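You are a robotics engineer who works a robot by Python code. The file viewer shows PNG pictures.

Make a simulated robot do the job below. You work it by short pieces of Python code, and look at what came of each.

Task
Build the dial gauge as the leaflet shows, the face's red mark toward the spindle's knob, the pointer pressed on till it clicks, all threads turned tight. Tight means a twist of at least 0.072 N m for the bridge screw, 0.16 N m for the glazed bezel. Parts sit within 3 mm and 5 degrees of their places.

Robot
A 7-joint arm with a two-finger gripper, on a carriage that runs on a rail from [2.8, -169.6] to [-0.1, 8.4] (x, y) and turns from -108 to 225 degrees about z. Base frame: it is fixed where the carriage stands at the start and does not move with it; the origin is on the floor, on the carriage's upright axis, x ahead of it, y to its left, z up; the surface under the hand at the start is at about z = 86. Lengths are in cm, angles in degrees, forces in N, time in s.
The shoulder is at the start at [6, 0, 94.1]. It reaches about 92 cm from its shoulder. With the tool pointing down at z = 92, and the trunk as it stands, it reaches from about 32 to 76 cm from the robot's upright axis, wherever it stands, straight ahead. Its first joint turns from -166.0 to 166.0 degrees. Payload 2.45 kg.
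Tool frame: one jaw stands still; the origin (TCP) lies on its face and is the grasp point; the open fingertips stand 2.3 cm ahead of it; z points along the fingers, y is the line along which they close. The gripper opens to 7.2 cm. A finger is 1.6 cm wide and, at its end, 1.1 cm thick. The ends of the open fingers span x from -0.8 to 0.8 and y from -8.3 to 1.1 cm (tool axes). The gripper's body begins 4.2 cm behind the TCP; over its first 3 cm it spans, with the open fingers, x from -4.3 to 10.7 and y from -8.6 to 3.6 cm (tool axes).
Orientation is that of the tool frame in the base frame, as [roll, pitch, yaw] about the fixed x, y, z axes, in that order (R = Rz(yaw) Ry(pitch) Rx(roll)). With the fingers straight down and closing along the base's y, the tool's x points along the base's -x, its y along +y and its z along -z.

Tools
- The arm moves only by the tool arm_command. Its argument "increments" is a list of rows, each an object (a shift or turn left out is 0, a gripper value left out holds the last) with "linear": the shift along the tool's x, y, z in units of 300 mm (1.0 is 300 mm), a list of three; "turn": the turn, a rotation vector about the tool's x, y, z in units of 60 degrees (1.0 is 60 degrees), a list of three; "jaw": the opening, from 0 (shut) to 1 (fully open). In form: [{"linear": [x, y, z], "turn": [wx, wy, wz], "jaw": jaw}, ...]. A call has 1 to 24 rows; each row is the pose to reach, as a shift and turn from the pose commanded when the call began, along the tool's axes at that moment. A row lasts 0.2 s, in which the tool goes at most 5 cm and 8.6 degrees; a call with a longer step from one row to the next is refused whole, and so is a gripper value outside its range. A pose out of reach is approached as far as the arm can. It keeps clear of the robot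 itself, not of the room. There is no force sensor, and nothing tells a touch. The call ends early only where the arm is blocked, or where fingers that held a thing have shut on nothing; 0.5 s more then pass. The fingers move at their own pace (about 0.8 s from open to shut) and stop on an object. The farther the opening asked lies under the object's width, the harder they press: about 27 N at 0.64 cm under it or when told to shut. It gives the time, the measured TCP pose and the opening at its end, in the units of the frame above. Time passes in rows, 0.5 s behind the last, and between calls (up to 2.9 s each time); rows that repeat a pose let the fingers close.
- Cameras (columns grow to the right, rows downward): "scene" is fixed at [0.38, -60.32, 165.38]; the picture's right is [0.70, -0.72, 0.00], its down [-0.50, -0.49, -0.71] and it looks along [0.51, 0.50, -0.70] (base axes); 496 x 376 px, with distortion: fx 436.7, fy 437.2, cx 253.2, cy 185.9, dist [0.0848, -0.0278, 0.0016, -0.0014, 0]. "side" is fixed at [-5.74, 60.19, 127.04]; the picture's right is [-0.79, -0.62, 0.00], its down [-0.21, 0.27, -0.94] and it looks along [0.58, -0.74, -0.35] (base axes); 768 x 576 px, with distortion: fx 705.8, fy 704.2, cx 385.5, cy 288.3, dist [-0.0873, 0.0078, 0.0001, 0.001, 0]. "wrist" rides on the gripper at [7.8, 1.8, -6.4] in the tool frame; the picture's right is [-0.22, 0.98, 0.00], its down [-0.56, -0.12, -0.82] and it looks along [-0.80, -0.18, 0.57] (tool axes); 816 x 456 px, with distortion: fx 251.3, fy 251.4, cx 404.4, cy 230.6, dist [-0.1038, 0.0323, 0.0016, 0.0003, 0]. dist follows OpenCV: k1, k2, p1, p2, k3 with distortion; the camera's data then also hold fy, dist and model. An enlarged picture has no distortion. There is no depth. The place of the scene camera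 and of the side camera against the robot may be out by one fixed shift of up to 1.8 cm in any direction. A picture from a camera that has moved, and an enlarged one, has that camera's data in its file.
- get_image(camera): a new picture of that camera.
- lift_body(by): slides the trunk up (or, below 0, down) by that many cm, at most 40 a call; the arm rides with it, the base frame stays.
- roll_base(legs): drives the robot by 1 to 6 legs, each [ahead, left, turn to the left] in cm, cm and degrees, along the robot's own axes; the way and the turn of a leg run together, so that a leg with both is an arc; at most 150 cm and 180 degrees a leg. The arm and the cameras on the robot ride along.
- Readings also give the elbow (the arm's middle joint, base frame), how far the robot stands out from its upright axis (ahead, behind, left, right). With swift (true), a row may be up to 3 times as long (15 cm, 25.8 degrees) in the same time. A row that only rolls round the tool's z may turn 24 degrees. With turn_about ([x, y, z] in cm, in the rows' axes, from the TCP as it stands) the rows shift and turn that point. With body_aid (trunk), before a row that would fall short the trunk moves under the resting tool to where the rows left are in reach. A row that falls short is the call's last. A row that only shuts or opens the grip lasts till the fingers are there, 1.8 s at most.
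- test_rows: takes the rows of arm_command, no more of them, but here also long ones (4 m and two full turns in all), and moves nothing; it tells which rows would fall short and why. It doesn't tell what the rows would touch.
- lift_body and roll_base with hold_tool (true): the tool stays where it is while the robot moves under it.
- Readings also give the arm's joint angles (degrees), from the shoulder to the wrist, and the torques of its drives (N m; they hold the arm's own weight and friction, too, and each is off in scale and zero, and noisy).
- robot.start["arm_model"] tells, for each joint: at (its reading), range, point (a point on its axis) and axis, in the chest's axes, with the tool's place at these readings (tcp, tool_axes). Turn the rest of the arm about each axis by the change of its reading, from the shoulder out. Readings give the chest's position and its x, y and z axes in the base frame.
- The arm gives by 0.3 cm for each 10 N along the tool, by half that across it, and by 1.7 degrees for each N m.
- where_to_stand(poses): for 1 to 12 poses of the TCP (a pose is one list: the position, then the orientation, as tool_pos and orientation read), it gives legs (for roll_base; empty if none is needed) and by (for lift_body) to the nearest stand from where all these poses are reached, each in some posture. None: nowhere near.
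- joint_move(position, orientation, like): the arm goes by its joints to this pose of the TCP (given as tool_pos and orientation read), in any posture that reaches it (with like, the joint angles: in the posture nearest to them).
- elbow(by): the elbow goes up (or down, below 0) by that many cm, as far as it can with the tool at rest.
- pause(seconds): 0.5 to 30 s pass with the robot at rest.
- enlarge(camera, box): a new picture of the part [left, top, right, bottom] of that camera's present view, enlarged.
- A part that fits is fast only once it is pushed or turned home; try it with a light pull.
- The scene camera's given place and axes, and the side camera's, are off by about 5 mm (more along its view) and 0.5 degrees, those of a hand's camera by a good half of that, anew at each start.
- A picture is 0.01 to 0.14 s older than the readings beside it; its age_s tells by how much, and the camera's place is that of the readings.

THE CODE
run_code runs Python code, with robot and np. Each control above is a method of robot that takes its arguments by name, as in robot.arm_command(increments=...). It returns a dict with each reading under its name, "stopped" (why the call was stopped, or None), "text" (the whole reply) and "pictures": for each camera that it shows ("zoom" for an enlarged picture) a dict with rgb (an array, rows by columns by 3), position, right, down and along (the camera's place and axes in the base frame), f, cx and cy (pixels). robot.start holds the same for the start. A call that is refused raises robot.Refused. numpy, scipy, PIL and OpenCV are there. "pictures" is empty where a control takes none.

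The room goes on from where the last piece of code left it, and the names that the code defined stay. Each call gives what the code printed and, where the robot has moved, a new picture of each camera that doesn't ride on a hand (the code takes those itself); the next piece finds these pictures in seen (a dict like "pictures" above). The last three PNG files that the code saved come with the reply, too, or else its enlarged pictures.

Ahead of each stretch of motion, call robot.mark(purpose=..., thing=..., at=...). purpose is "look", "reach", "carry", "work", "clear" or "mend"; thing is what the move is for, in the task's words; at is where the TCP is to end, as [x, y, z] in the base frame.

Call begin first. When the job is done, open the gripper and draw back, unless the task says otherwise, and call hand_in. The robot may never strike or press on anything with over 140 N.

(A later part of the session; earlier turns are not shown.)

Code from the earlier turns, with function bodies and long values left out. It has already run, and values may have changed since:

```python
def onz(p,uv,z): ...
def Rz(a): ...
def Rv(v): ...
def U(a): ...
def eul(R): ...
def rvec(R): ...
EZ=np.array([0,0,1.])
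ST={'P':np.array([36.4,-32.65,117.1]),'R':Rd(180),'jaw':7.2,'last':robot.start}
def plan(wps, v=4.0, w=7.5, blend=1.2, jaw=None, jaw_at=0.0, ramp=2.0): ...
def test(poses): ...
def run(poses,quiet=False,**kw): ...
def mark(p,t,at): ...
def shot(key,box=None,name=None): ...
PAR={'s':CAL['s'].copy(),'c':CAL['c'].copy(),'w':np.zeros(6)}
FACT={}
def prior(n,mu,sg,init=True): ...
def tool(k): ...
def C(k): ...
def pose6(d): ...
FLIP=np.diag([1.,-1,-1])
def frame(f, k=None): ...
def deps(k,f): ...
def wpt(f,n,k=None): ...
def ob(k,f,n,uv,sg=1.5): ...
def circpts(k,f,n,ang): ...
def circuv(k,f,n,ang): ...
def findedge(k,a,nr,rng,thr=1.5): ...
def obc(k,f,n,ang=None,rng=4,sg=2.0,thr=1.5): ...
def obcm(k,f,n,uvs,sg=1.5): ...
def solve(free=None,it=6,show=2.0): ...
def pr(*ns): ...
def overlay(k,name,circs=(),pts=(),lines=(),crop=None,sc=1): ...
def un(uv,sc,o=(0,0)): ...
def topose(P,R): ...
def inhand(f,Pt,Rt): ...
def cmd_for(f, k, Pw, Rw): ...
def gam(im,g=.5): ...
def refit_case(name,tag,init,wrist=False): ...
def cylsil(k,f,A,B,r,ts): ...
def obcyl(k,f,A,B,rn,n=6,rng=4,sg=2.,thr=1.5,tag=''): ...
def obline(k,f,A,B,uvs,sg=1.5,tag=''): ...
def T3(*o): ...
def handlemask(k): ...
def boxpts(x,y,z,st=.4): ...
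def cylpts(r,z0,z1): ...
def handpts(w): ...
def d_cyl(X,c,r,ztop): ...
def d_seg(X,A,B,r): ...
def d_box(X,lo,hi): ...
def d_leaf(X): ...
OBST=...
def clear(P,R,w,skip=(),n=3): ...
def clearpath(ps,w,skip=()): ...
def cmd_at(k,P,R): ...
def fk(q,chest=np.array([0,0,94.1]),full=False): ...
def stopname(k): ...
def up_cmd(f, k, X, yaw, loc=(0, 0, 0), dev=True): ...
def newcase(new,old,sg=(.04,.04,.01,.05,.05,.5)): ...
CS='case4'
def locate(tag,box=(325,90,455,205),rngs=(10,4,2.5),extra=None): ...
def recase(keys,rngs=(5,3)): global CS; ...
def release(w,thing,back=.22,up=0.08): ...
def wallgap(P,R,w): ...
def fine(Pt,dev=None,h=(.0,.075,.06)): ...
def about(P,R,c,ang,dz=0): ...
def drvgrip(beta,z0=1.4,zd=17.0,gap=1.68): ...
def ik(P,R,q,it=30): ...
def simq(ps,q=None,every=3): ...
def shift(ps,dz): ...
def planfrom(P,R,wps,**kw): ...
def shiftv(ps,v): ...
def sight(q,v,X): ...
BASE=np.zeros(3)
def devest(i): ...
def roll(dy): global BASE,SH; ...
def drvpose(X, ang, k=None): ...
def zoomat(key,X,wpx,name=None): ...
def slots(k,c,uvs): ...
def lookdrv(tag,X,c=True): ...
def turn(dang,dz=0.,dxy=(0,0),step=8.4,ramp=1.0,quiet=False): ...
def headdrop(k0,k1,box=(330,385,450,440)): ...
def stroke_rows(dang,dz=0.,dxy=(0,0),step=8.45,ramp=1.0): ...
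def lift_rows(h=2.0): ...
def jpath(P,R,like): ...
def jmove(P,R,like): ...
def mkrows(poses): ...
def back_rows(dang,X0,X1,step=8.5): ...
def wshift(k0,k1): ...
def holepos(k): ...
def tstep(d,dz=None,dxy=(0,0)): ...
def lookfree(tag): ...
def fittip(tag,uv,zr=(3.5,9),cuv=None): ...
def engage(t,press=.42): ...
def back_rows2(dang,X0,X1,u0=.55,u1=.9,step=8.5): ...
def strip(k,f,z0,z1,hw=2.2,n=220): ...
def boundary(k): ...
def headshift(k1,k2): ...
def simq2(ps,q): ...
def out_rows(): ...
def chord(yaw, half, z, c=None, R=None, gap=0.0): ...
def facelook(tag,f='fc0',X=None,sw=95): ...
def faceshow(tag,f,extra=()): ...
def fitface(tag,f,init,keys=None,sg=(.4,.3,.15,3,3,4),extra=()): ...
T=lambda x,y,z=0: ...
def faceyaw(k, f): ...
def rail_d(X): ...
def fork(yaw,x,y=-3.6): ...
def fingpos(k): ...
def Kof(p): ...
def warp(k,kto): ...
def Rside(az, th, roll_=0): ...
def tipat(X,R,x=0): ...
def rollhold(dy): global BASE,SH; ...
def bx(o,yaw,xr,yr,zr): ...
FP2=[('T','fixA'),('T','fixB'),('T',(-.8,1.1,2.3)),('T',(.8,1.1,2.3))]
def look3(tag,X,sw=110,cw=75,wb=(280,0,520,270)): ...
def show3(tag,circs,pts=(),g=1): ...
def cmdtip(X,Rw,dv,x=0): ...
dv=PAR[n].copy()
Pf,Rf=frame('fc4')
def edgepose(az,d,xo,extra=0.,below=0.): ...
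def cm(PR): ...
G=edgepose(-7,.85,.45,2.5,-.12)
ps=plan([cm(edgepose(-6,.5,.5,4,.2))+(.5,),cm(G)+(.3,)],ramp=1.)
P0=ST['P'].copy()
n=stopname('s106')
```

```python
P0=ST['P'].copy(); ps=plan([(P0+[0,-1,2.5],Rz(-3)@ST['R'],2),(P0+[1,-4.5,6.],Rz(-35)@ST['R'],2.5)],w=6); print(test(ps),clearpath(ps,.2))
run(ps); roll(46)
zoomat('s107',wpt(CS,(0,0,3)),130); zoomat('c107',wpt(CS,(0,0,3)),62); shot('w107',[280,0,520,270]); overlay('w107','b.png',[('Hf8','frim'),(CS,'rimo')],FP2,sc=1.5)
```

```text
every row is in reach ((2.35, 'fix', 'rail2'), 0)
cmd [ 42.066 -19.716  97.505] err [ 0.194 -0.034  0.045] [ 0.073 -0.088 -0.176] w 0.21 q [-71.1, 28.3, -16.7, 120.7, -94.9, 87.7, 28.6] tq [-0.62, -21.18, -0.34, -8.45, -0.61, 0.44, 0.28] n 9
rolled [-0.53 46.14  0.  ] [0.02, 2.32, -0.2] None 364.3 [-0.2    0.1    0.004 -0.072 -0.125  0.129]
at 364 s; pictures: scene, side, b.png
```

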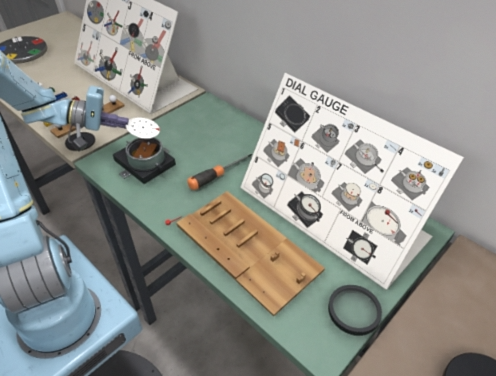

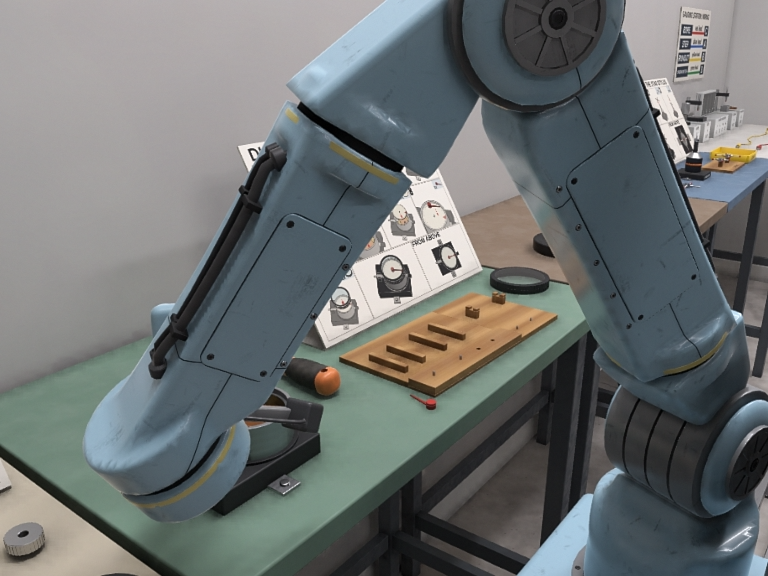

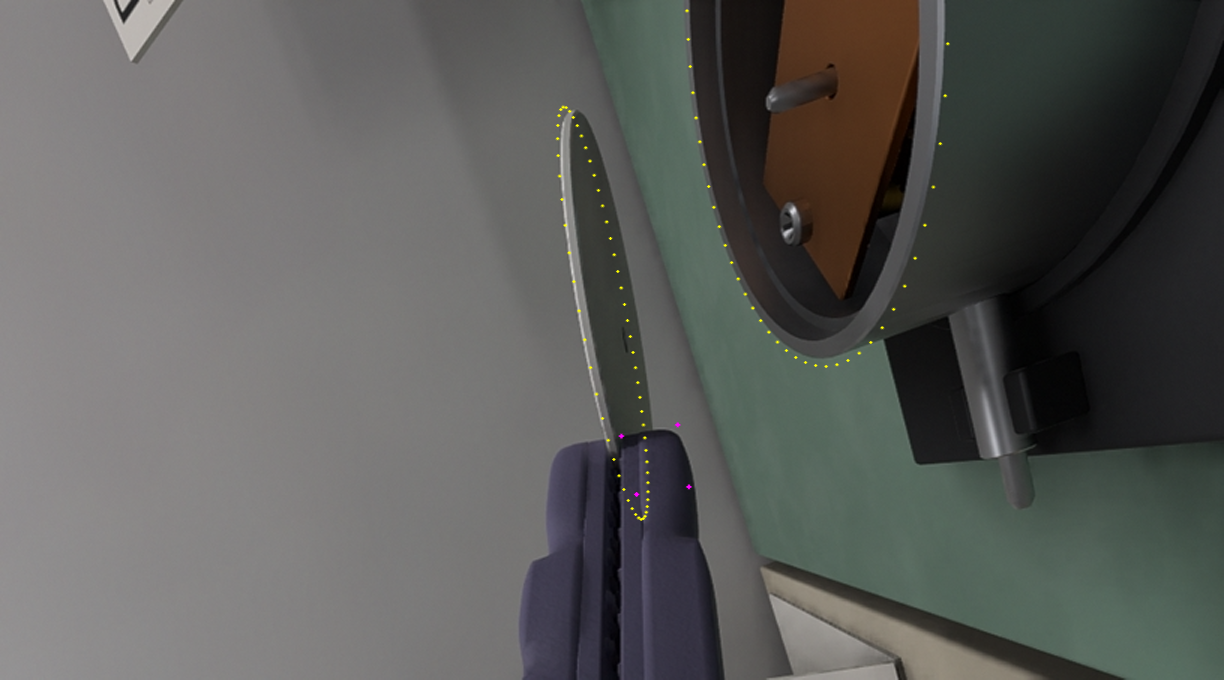

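```python
recase(['s88','c88']); pr(CS); print(PAR['boss'],PAR['stem'],PAR['shaft'],PAR['rimi'],PAR['stepi'],PAR['stepo'])
zsp=wpt(CS,'boss')[2]; a=onz(C('c88'),(385,338),zsp); b=onz(C('c88'),(105,123),zsp); print(a,b,np.degrees(np.arctan2(*(a-b)[1::-1])),np.degrees(np.arctan2(*(a-PAR[CS][:3])[1::-1])))
print(T3(('s88',(385,243)),('c88',(244.5,170))),wpt(CS,'shaft'))
n=stopname('s106'); ob('s106','T','fixB',un((634,473),1.5),2.5)
fitface('106','Hf9',PAR['Hf8']+[0,.07,0,-1,0,0],keys=['s106','c106'],sg=(.2,.2,.2,3,3,3),extra=[n]); FACT.pop(('pt','s106','Hf9','fred'),None)
n7=stopname('w107'); prior(n7,PAR[n7].copy(),[.2]*3+[.3]*3)
for rng in(8,5,3):
    for c in('rimo','rimi'): obc('w107',CS,c,np.arange(0,360,5.),rng=rng)
    solve([n7])
pr(n7)
overlay('w107','a.png',[('Hf9','frim'),('Hf9','fbot'),(CS,'rimo')],FP2+[(CS,'shaft'),(CS,'stem')],sc=2.5,crop=(330,0,750,380)); overlay('c88','b.png',[(CS,'rimo')],[(CS,'boss'),(CS,'stem'),(CS,'shaft')],lines=[(CS,(-8,0,PAR['boss'][2]),(9,0,PAR['boss'][2]))],sc=2.5)
print(faceyaw('c106','Hf9'))
```

```text
case11 [43.041 19.971 88.435 -0.079 -0.024 91.551] +- [0.009 0.007 0.005 0.043 0.043 0.699]
[-5.248  0.     0.821] [7.573 0.    0.841] [-0.03  -0.005  3.814] [ 0.    -0.     3.727  4.208] [-0.    -0.     3.115  3.94 ] [-0.     0.     3.115  4.208]
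[43.045 13.276 89.263] [42.943 28.535 89.263] -89.61895753324535 -89.96934254705951
(array([43.074, 19.912, 92.212]), array([0.004, 0.004])) [43.046 19.946 92.249]
big ('pt', 's106', 'Hf9', 'o0') [10.923 18.895]
big ('pt', 's106', 'Hf9', 'o0') [11.9   19.721]
big ('pt', 's106', 'Hf9', 'o0') [12.109 19.804]
big ('pt', 's106', 'Hf9', 'o0') [12.038 19.797]
Hf9 [  0.48   -0.135   6.086 -89.38    0.319  97.076] +- [0.059 0.051 0.056 0.238 0.365 0.89 ]
T141 [-0.251  0.282  0.019 -0.236 -0.124  0.09 ] +- [0.099 0.025 0.068 0.201 0.226 0.296]
0.0
at 364 s; pictures: a.png, b.png
```

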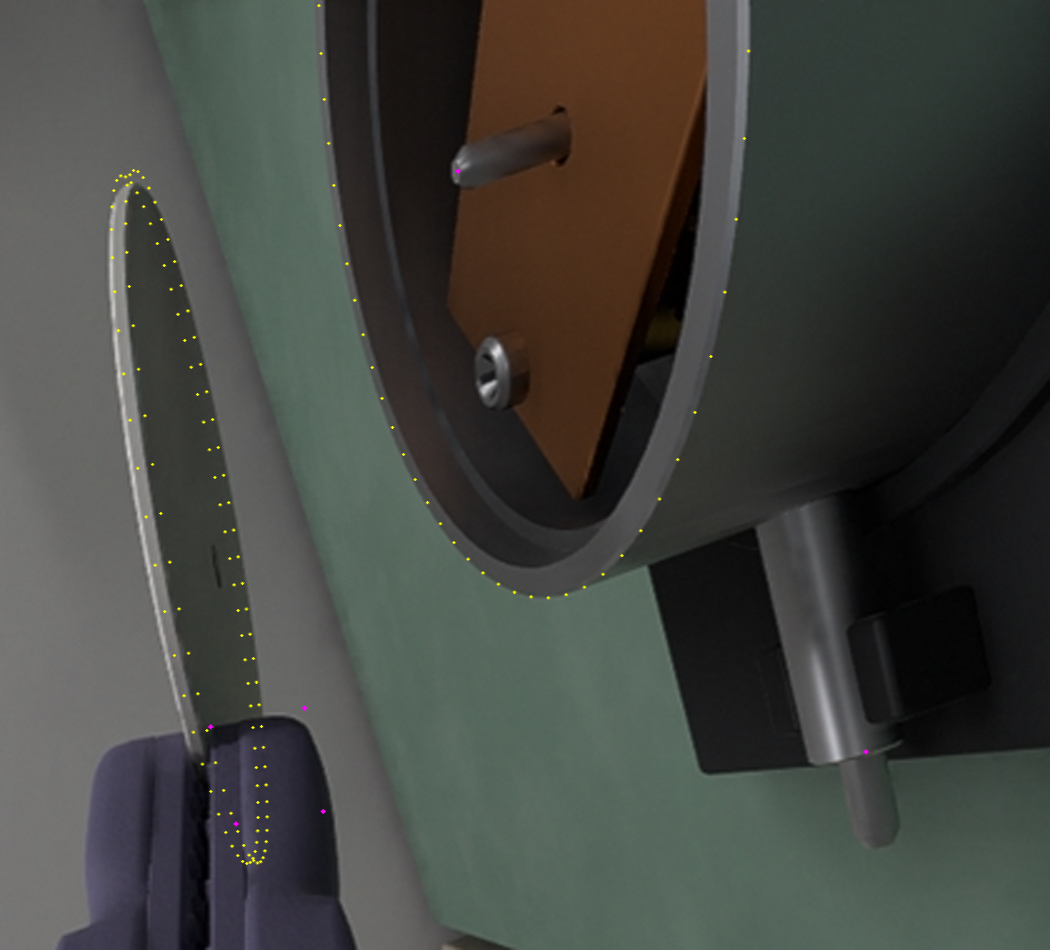

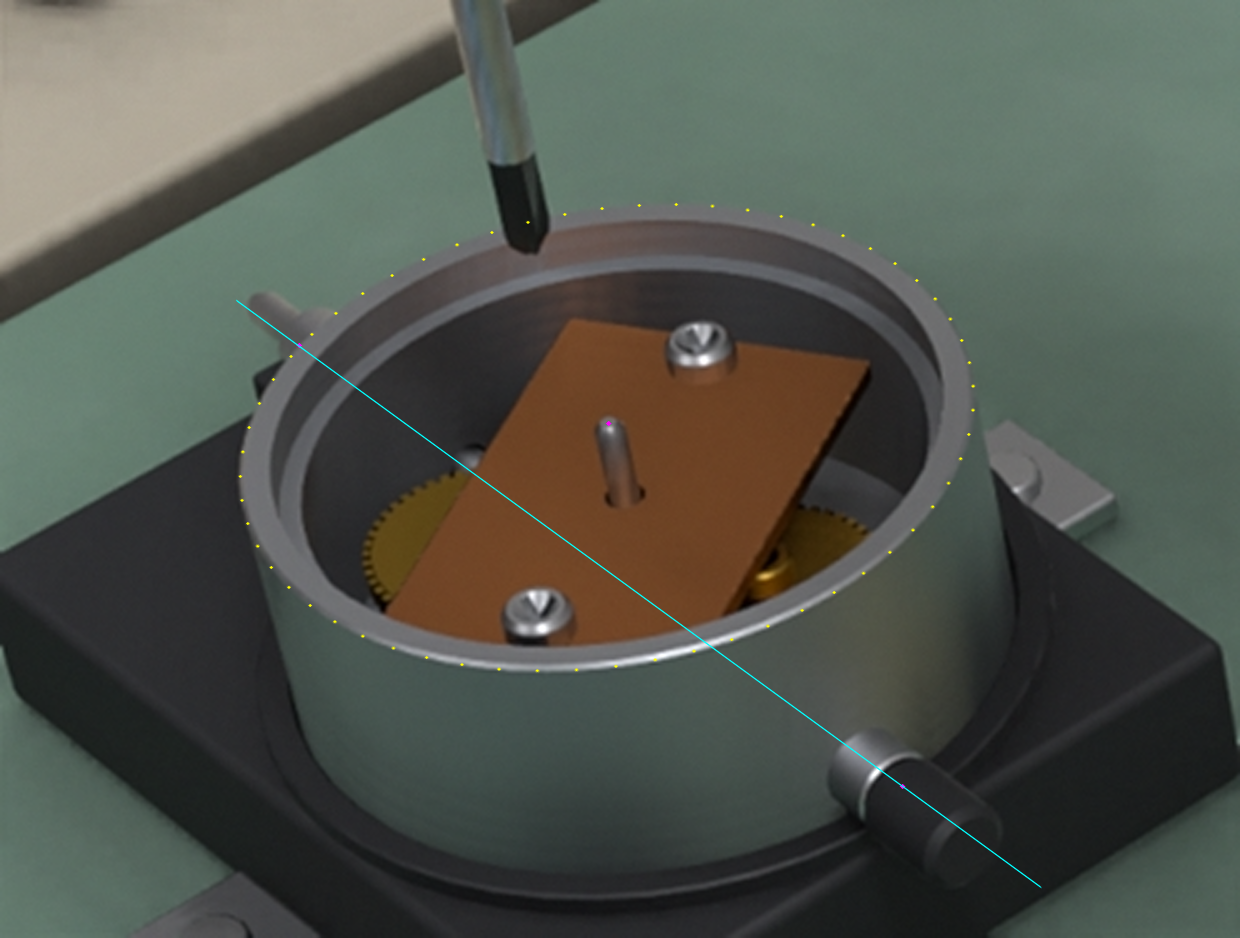

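```python
PAR[CS][5]=90.3; prior(CS,PAR[CS].copy(),[.03,.03,.01,.05,.05,.3])
ob('s106','Hf9','o0',un((486,433),1.5),2); ob('s106','Hf9','fred',un((319,445),1.5),2.5); ob('w107','Hf9',(0,0,-.16),un((217,567),2.5)+[330,0],2) if False else None
prior('fh0',[0,0,-.15],[1e-4]*3); ob('w107','Hf9','fh0',np.array(un((217,567),2.5))+[330,0],2.5)
fr=['Hf9',stopname('s106')]; solve(fr)
for rng in(5,3):
    for k in('s106','c106'): obc(k,'Hf9','frim',np.arange(3,360,6.),rng=rng)
    solve(fr)
pr('Hf9'); pr(fr[1]); print(faceyaw('c106','Hf9'))
CC=wpt(CS,(0,0,3.115)); print(CC)
def facetarget(f,gam_=12.5,rfar=4.12,red=-89.7):
    Ph,Rh=pose6(PAR[f]); zt=(FLIP@Rh).T@[0,0,1]; az=red+np.degrees(np.arctan2(zt[1],zt[0])); u=U(az); Q=Rv(np.cross(EZ,u)*gam_)
    return CC+u*rfar+Q@(-u*4.15+EZ*.16),Q@Rz(red),az
Pw,Rw,AZ=facetarget('Hf9'); Pc,Rc=cmd_for('Hf9','w107',Pw,Rw); print(Pw,AZ,Pc,eul(Rc))
OBST['stem']=bx([43.,24.],0,(-1.5,1.5),(0,4.8),(85,90)); OBST['nb']=bx([30,33],0,(0,24),(0,40),(85,87.5)); OBST['rack']=bx([31,48.5],0,(0,22),(0,3.5),(85,90.2))
ps=plan([(Pc+EZ*2.6,Rz(4)@Rc),(Pc+EZ*1.2,Rc,1.2)],w=6.5); print(len(ps),test(ps),clearpath(ps,.2)); simq([(P-BASE,R,None) for P,R,_ in ps])
print(min(wpt_[2] for wpt_ in [ (P+R@(PAR['Hf9'][:3]+[0,.16,4.15])) for P,R,_ in ps]))
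```

```text
Hf9 [  0.451  -0.12    6.075 -89.339   0.346  97.916] +- [0.052 0.047 0.052 0.234 0.366 0.971]
T139 [ 0.163  0.03  -0.016 -0.138 -0.126 -0.234] +- [0.046 0.051 0.048 0.198 0.196 0.197]
-0.75
[43.04  19.975 91.55 ]
[43.026 19.873 92.604] -97.83765493331158 [44.534 25.418 93.85 ] [-103.377   -0.371  172.124]
12 every row is in reach ((1.2, 'fix', 'case'), 11)
0 [41.7 24.2 97.5] [-71.  29. -17. 120. -94.  88.  28.]
3 [42.6 23.9 97.2] [-69.  35. -20. 111. -87.  98.  20.]
6 [43.7 23.5 96.8] [-67.  42. -24.  99. -80. 113.  10.]
9 [44.5 23.2 95.8] [-64.  49. -29.  89. -77. 127.   1.]
11 [44.6 23.2 95.1] [-63.  50. -30.  88. -76. 129.   0.]
92.64878879008492
at 364 s; pictures: scene, side
```

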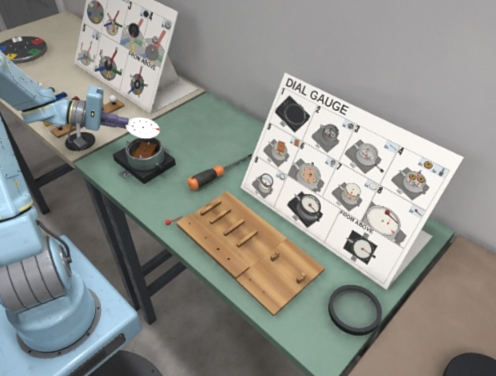

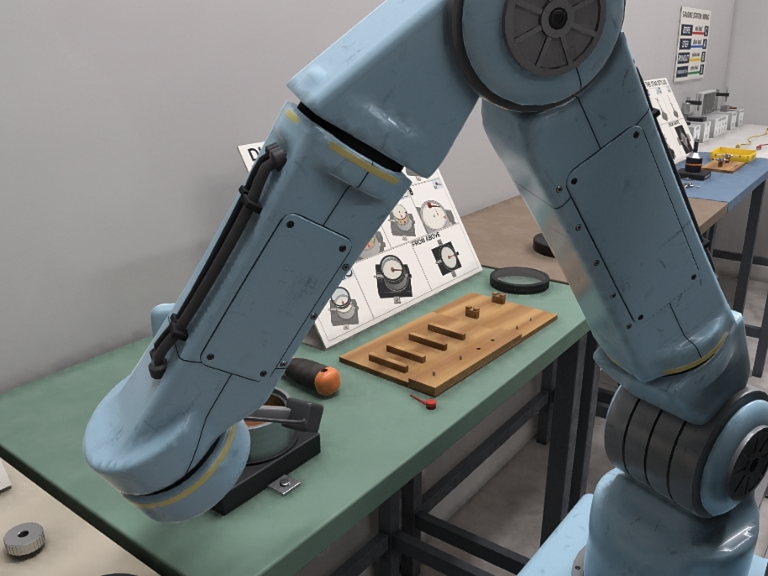

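```python
PAR['Hf9'][5]=97.25
Pw,Rw,AZ=facetarget('Hf9'); Pc,Rc=cmd_for('Hf9','w107',Pw,Rw)
ps=plan([(Pc+EZ*2.6,Rz(4)@Rc),(Pc+EZ*1.2,Rc,1.2)],w=6.5); mark('carry','face',Pc); run(ps)
look3('108',CC+[0,1,1.6],sw=150,cw=66,wb=(330,0,490,240)); n=stopname('w108'); prior(n,PAR[n]+[-.05,.18,0,0,0,0],[.15]*3+[.3]*3); solve([n])
show3('108',[('Hf9','frim'),(CS,'rimo')],[('Hf9','fred'),('Hf9','o0')])
```

```text
cmd [44.468 25.432 95.05 ] err [-0.118  0.198  0.16 ] [ 0.012 -0.07   0.01 ] w 0.21 q [-63.1, 49.8, -29.5, 88.7, -76.3, 128.9, 0.9] tq [-1.34, -28.35, -3.56, -9.58, -0.61, -0.09, 0.25] n 12
at 367 s; pictures: scene, side, a.png, b.png, c.png
```

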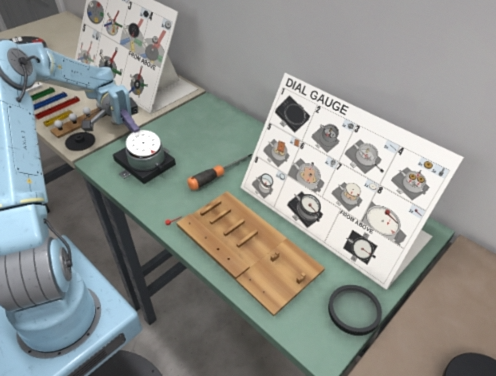

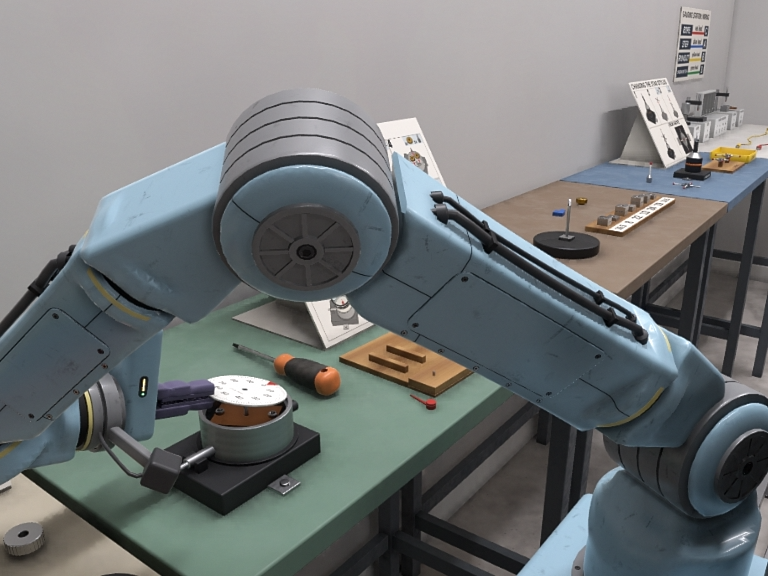

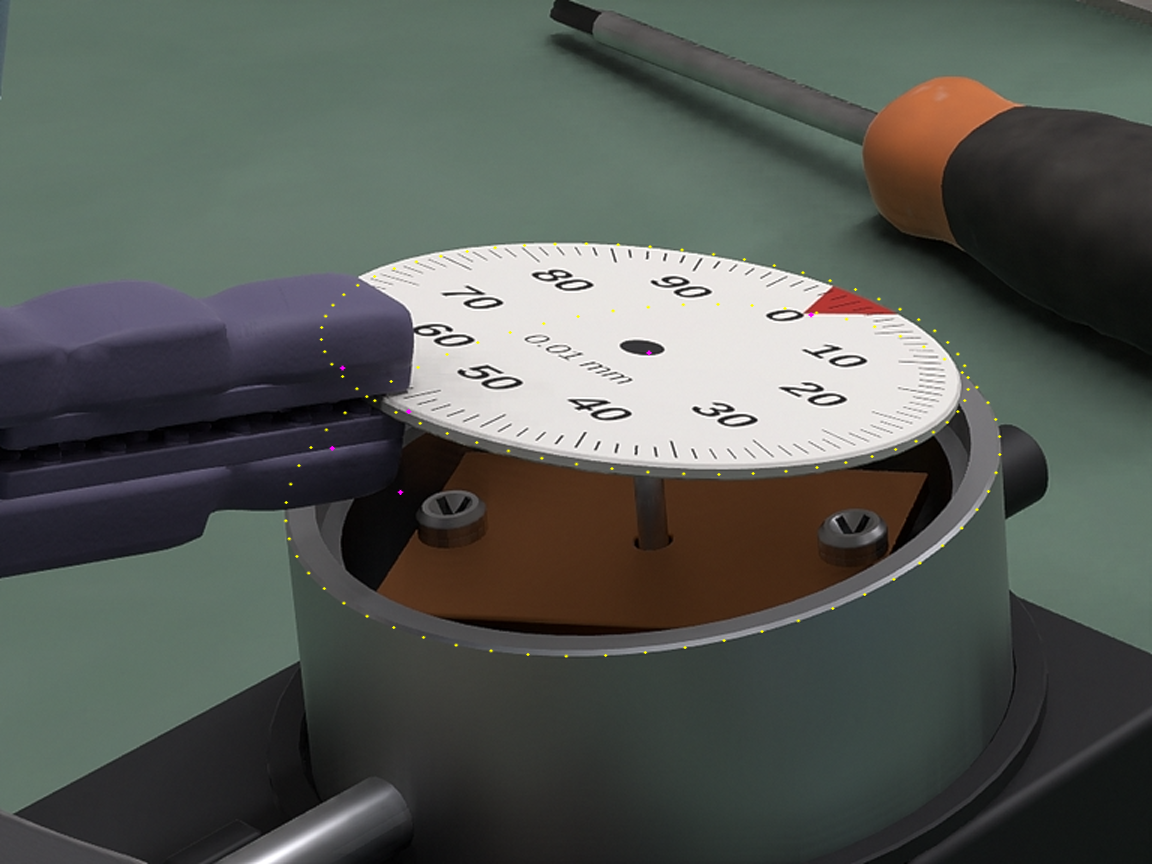

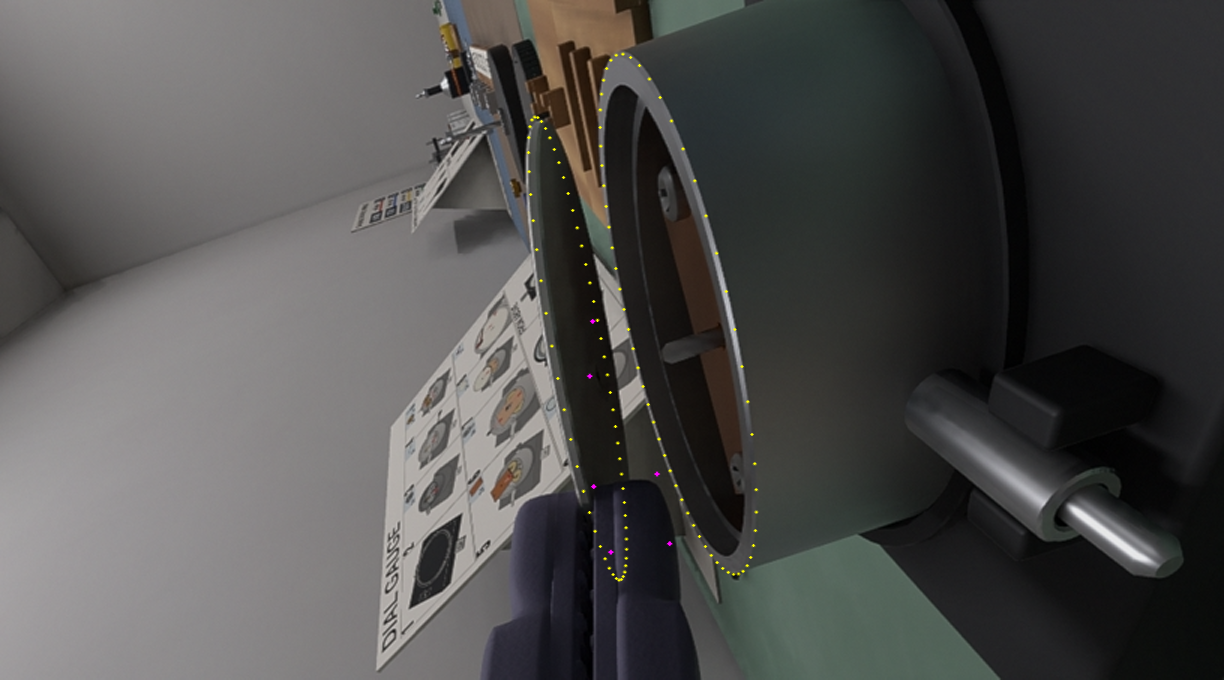

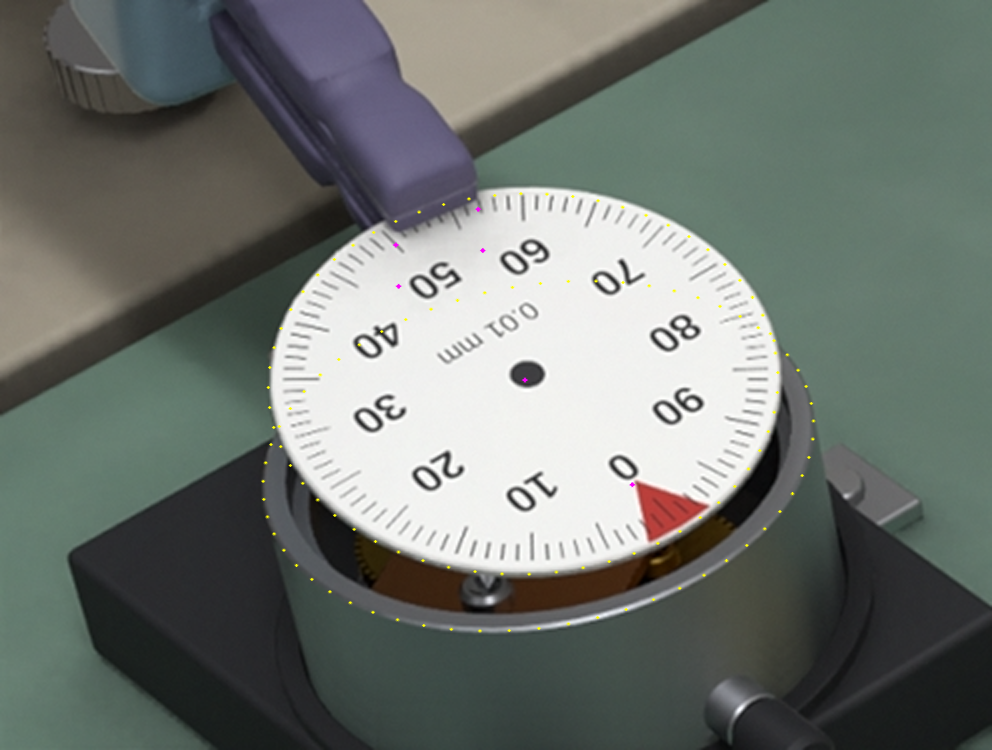

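```python
prior('Hf10',PAR['Hf9'].copy(),[.07,.05,.07,.4,.4,1])
ob('s108','Hf10','o0',un((642,347),1.5),2); ob('s108','Hf10','fred',un((805,313),1.5),2.5); ob('c108','Hf10','o0',un((527,374),2),1); ob('c108','Hf10','fred',un((635,480),2),1.5)
fr=['Hf10',n]; solve(fr)
for rng in(5,3,3):
    for k in('s108','c108'): obc(k,'Hf10','frim',np.arange(3,360,6.),rng=rng*.8)
    for c in('rimo','rimi'): obc('w108',CS,c,np.arange(0,360,5.),rng=rng)
    solve(fr)
pr('Hf10'); pr(n); print(faceyaw('c108','Hf10'))
Pn,Rn=frame('Hf10','s108'); Pw,Rw,AZ=facetarget('Hf10'); print(Pn-Pw,rvec(Rn@Rw.T))
Pc,Rc=cmd_for('Hf10','w108',Pw,Rw); print(Pc-ST['P'],rvec(Rc@ST['R'].T))
show3('108',[('Hf10','frim'),(CS,'rimo')],[('Hf10','fred'),('Hf10','o0'),(CS,'shaft')])
```

```text
big ('prior', 'Hf10') [-0.915  0.039  0.002 -2.307 -0.178  0.131]
big ('prior', 'Hf10') [-0.802 -0.048 -0.076 -2.471 -0.179  0.165]
big ('prior', 'Hf10') [-0.817 -0.049 -0.045 -2.466 -0.214  0.17 ]
Hf10 [  0.394  -0.123   6.072 -90.325   0.26   97.42 ] +- [0.019 0.009 0.031 0.154 0.221 0.687]
T142 [-0.257  0.264  0.024 -0.075 -0.027  0.018] +- [0.031 0.03  0.015 0.103 0.1   0.278]
0.25
[ 0.042 -0.017  1.193] [1.146 0.027 0.053]
[-0.037  0.041 -1.31 ] [-1.146 -0.026 -0.052]
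at 367 s; pictures: a.png, b.png, c.png
```

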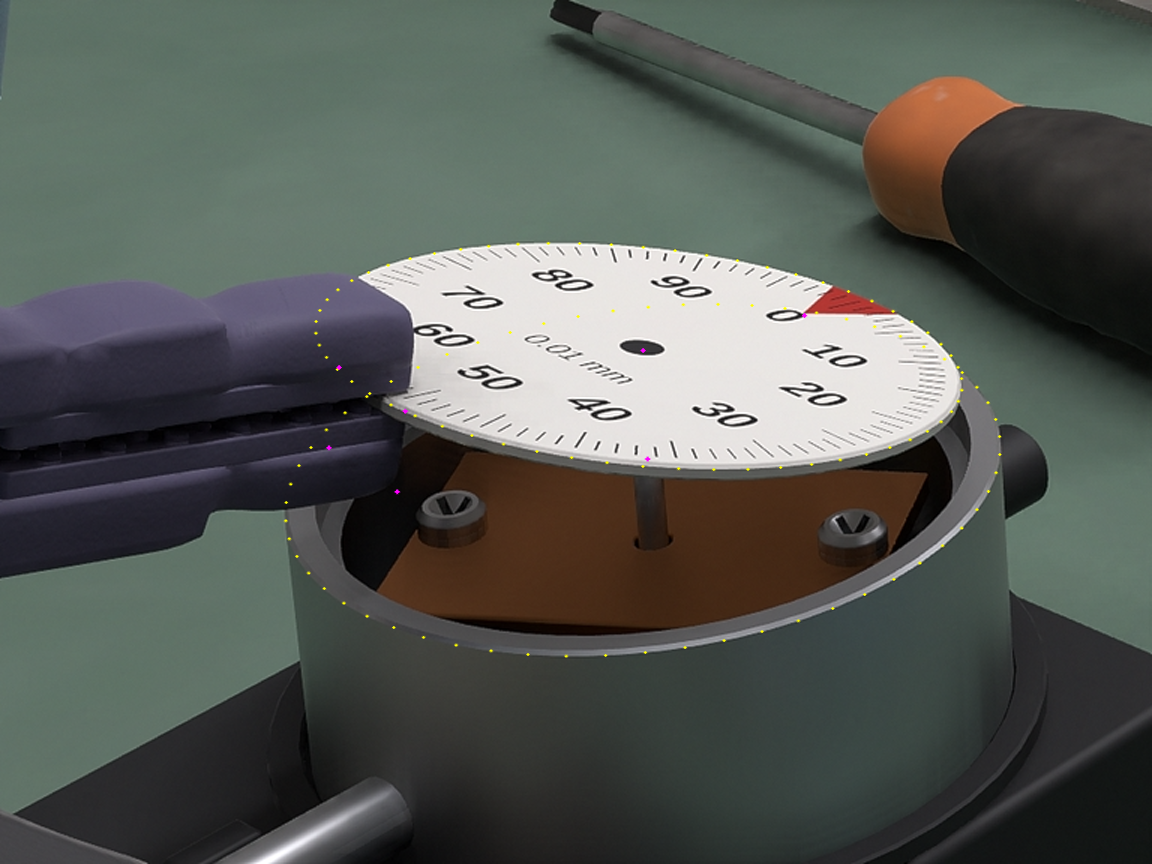

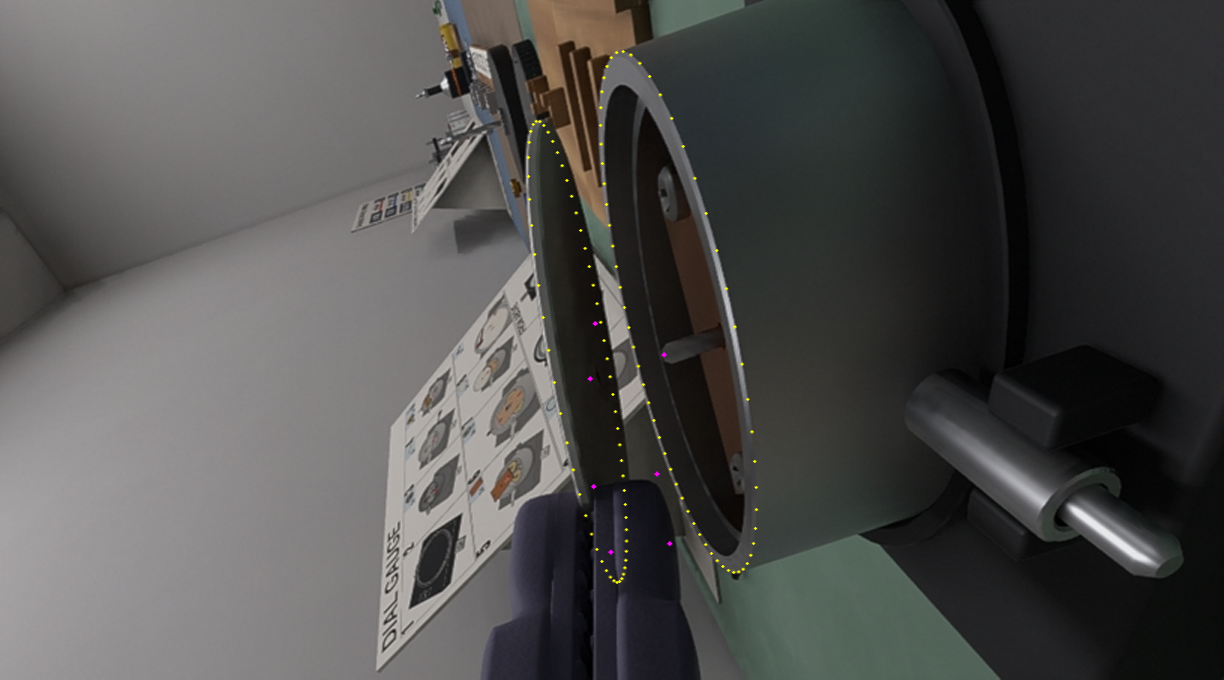

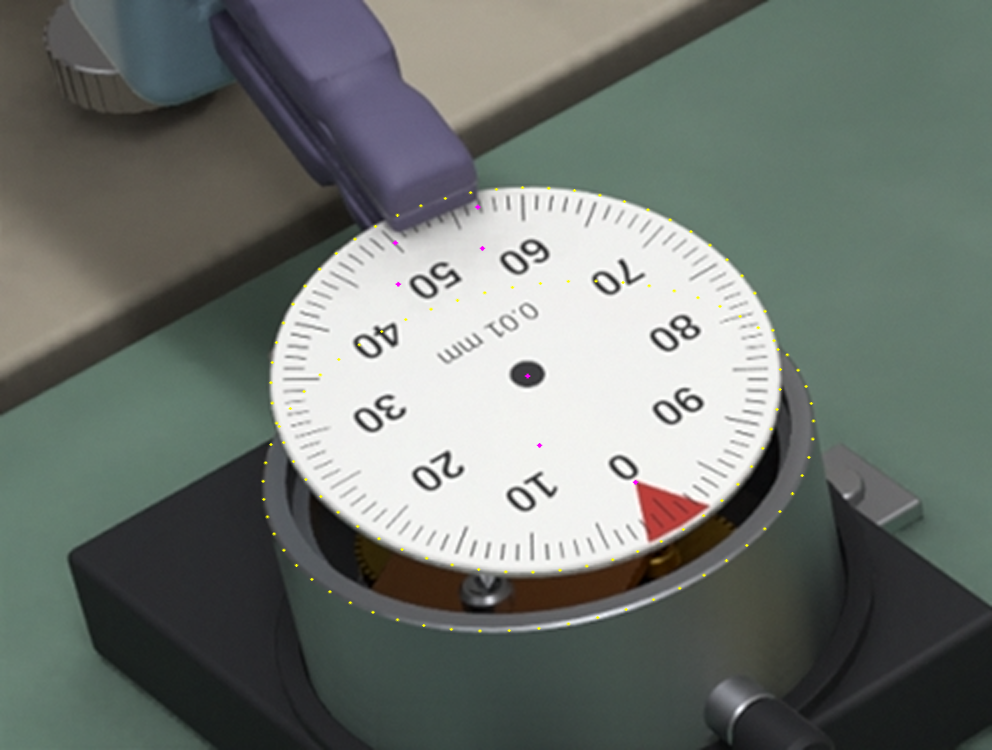

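```python
Pw,Rw,AZ=facetarget('Hf10',13.6,4.12); Pc,Rc=cmd_for('Hf10','w108',Pw,Rw); R=ST['R']; print(Pc-ST['P'],rvec(Rc@R.T)); u=U(AZ)
Pc=Pc+[-.02,0,-.02]
run([(Pc+EZ*.85-u*.1,R,None),(Pc+EZ*.5-u*.12,R,None),(Pc+EZ*.2-u*.1,R,None),(Pc+EZ*.05-u*.03,R,None),(Pc,R,None)])
look3('109',CC+[0,1,1.0],sw=150,cw=66,wb=(330,0,490,240)); n=stopname('w109'); prior(n,PAR['T142'].copy(),[.1]*3+[.2]*3); solve([n])
def fitboth(tag,f,init,sg=(.07,.05,.07,1.5,1.5,1)):
    n=stopname('w'+tag)
    for rng in(6,4):
        for c in('rimo',): obc('w'+tag,CS,c,np.arange(0,360,5.),rng=rng)
        solve([n])
    fitface(tag,f,init.copy(),keys=['s'+tag,'c'+tag],sg=sg,extra=[n]); FACT.pop(('pt','s'+tag,f,'fred'),None); solve([f,n]); pr(n); pr(f)
fitboth('109','Hf11',PAR['Hf10']); Pn,Rn=frame('Hf11','s109'); print(Pn-Pw,rvec(Rn@Rw.T),faceyaw('c109','Hf11'))
show3('109',[('Hf11','frim'),(CS,'rimo')],[('Hf11','fred'),('Hf11','o0'),(CS,'shaft')])
```

```text
[-0.043 -0.003 -1.119] [-0.054 -0.166 -0.055]
cmd [44.405 25.429 93.912] err [-0.055  0.411  0.088] [ 0.012 -0.07   0.01 ] w 0.21 q [-62.7, 50.6, -28.7, 89.0, -75.3, 127.7, 2.8] tq [-1.5, -29.04, -3.95, -9.55, -0.74, -0.03, 0.22] n 5
Hf11 [  0.394  -0.151   6.07  -89.925   0.206  97.807] +- [0.025 0.013 0.042 0.192 0.288 0.661]
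T143 [-0.218  0.242  0.024  0.    -0.02   0.033] +- [0.027 0.042 0.015 0.139 0.138 0.194]
Hf11 [  0.394  -0.15    6.072 -89.936   0.184  97.355] +- [0.025 0.013 0.042 0.193 0.288 0.744]
[ 0.021 -0.026 -0.003] [-0.247  0.294 -0.029] 0.25
at 368 s; pictures: scene, side, a.png, b.png, c.png
```

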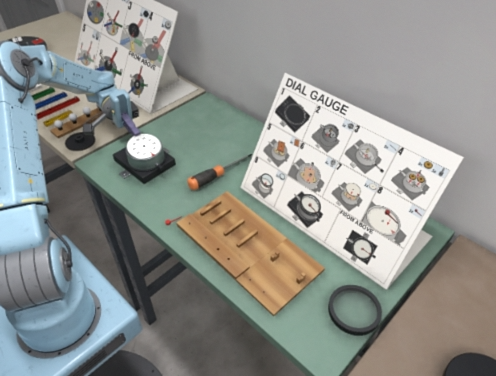

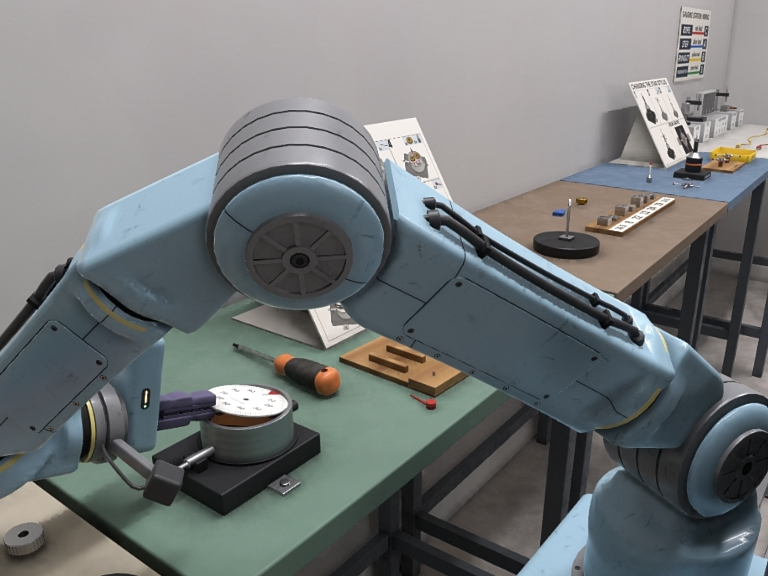

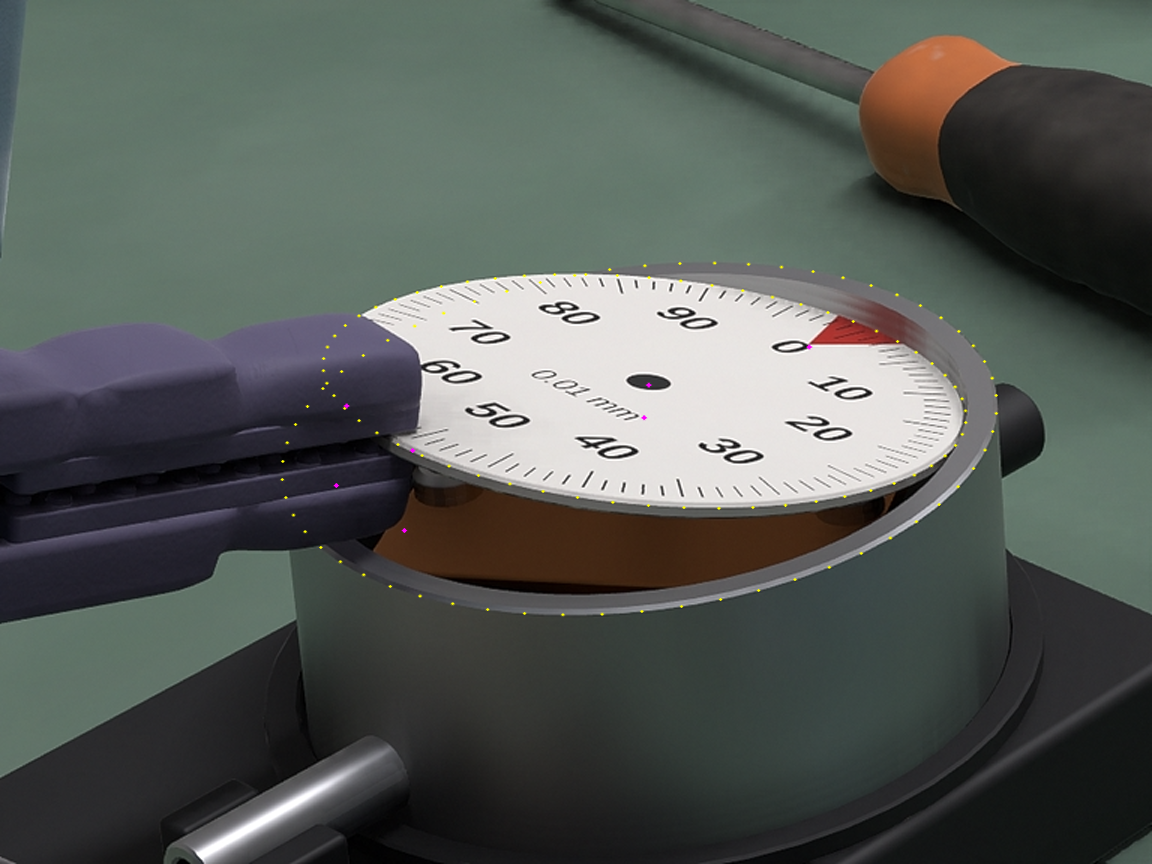

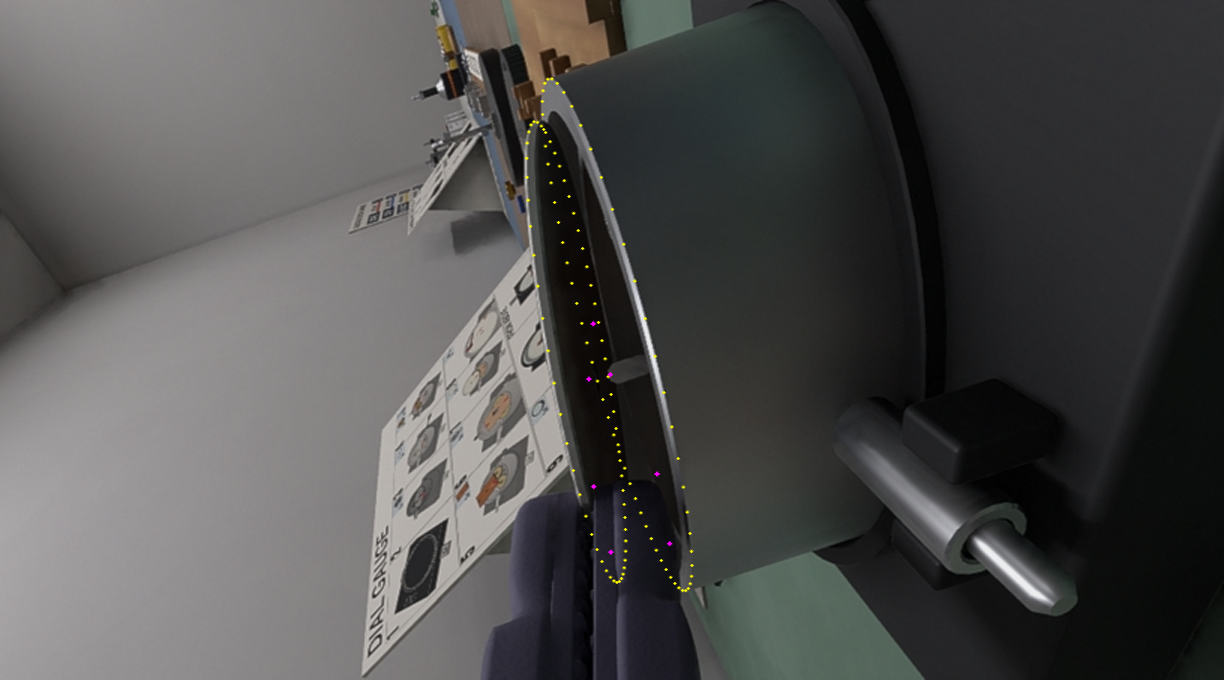

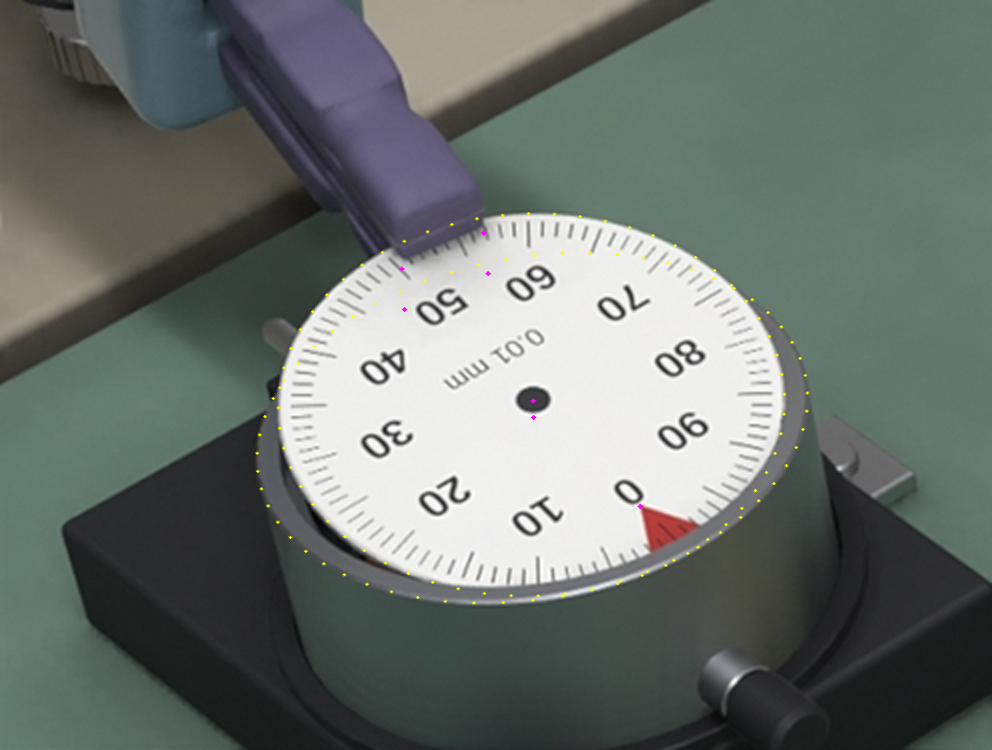

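```python
Pt,Rt=tool('w109'); dv=PAR[stopname('w109')].copy(); th0=np.degrees(np.arcsin(-Rt[2,2])); axr=np.cross(EZ,u); RIMZ=wpt(CS,(0,0,3.727))[2]
def relpose(th,d,h,out=0.):
    R=Rv(axr*(th-th0))@Rt; rc=np.sqrt(8.3**2-(h+.61)**2)-4.15+out; X=np.r_[CC[:2],RIMZ+h]-u*rc
    return X-R@np.array([.39,0,2.3-d]),R
print(relpose(th0,.38,1.33)[0]-Pt,th0)
way=[relpose(17,.38,1.33,.01),relpose(23,.38,1.32,.02),relpose(30,.38,1.3,.03),relpose(37,.38,1.26,.03),relpose(44,.38,1.17,.03),relpose(51,.37,1.02,.03),relpose(56,.33,.88,.03),relpose(59,.2,.68,.02),relpose(60,.05,.5,.02),relpose(60,0,.4,.12),relpose(60,0,.38,.35),relpose(62,0,.6,.7)]
def rimgap(P,R):
    X=P+handpts(1.5)['fix']@R.T; r=np.linalg.norm(X[:,:2]-CC[:2],axis=1); d=np.c_[np.maximum(4.2-r,r-4.6),X[:,2]-RIMZ]; return round(float((np.linalg.norm(np.maximum(d,0),axis=1)+np.minimum(d.max(1),0)).min()),2)
print([rimgap(*w) for w in way])
ps=[(ST['P'],ST['R'],2.2)]+[cm(w)+(None,) for w in way]; tx=test(ps); print(tx); assert tx.startswith('every')
mark('carry','face',ps[-1][0]); run(ps)
look3('110',CC+[0,.5,.5],sw=130,cw=60,wb=(330,40,560,270)); show3('110',[(CS,'rimo')],[(CS,'shaft')])
```

```text
[-0.027 -0.003 -0.001] 13.381400061846632
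[0.12, 0.06, 0.06, 0.07, 0.04, 0.12, 0.09, 0.14, 0.13, 0.16, 0.26, 0.61]
every row is in reach
cmd [44.385 25.48  94.768] err [0.035 0.44  0.032] [-0.018 -0.168 -0.015] w 2.21 q [-49.0, 29.2, -14.0, 99.5, -38.9, 85.5, 24.5] tq [-0.56, -23.72, 0.77, -11.19, -0.34, 0.2, 0.17] n 13
at 372 s; pictures: scene, side, a.png, b.png, c.png
```

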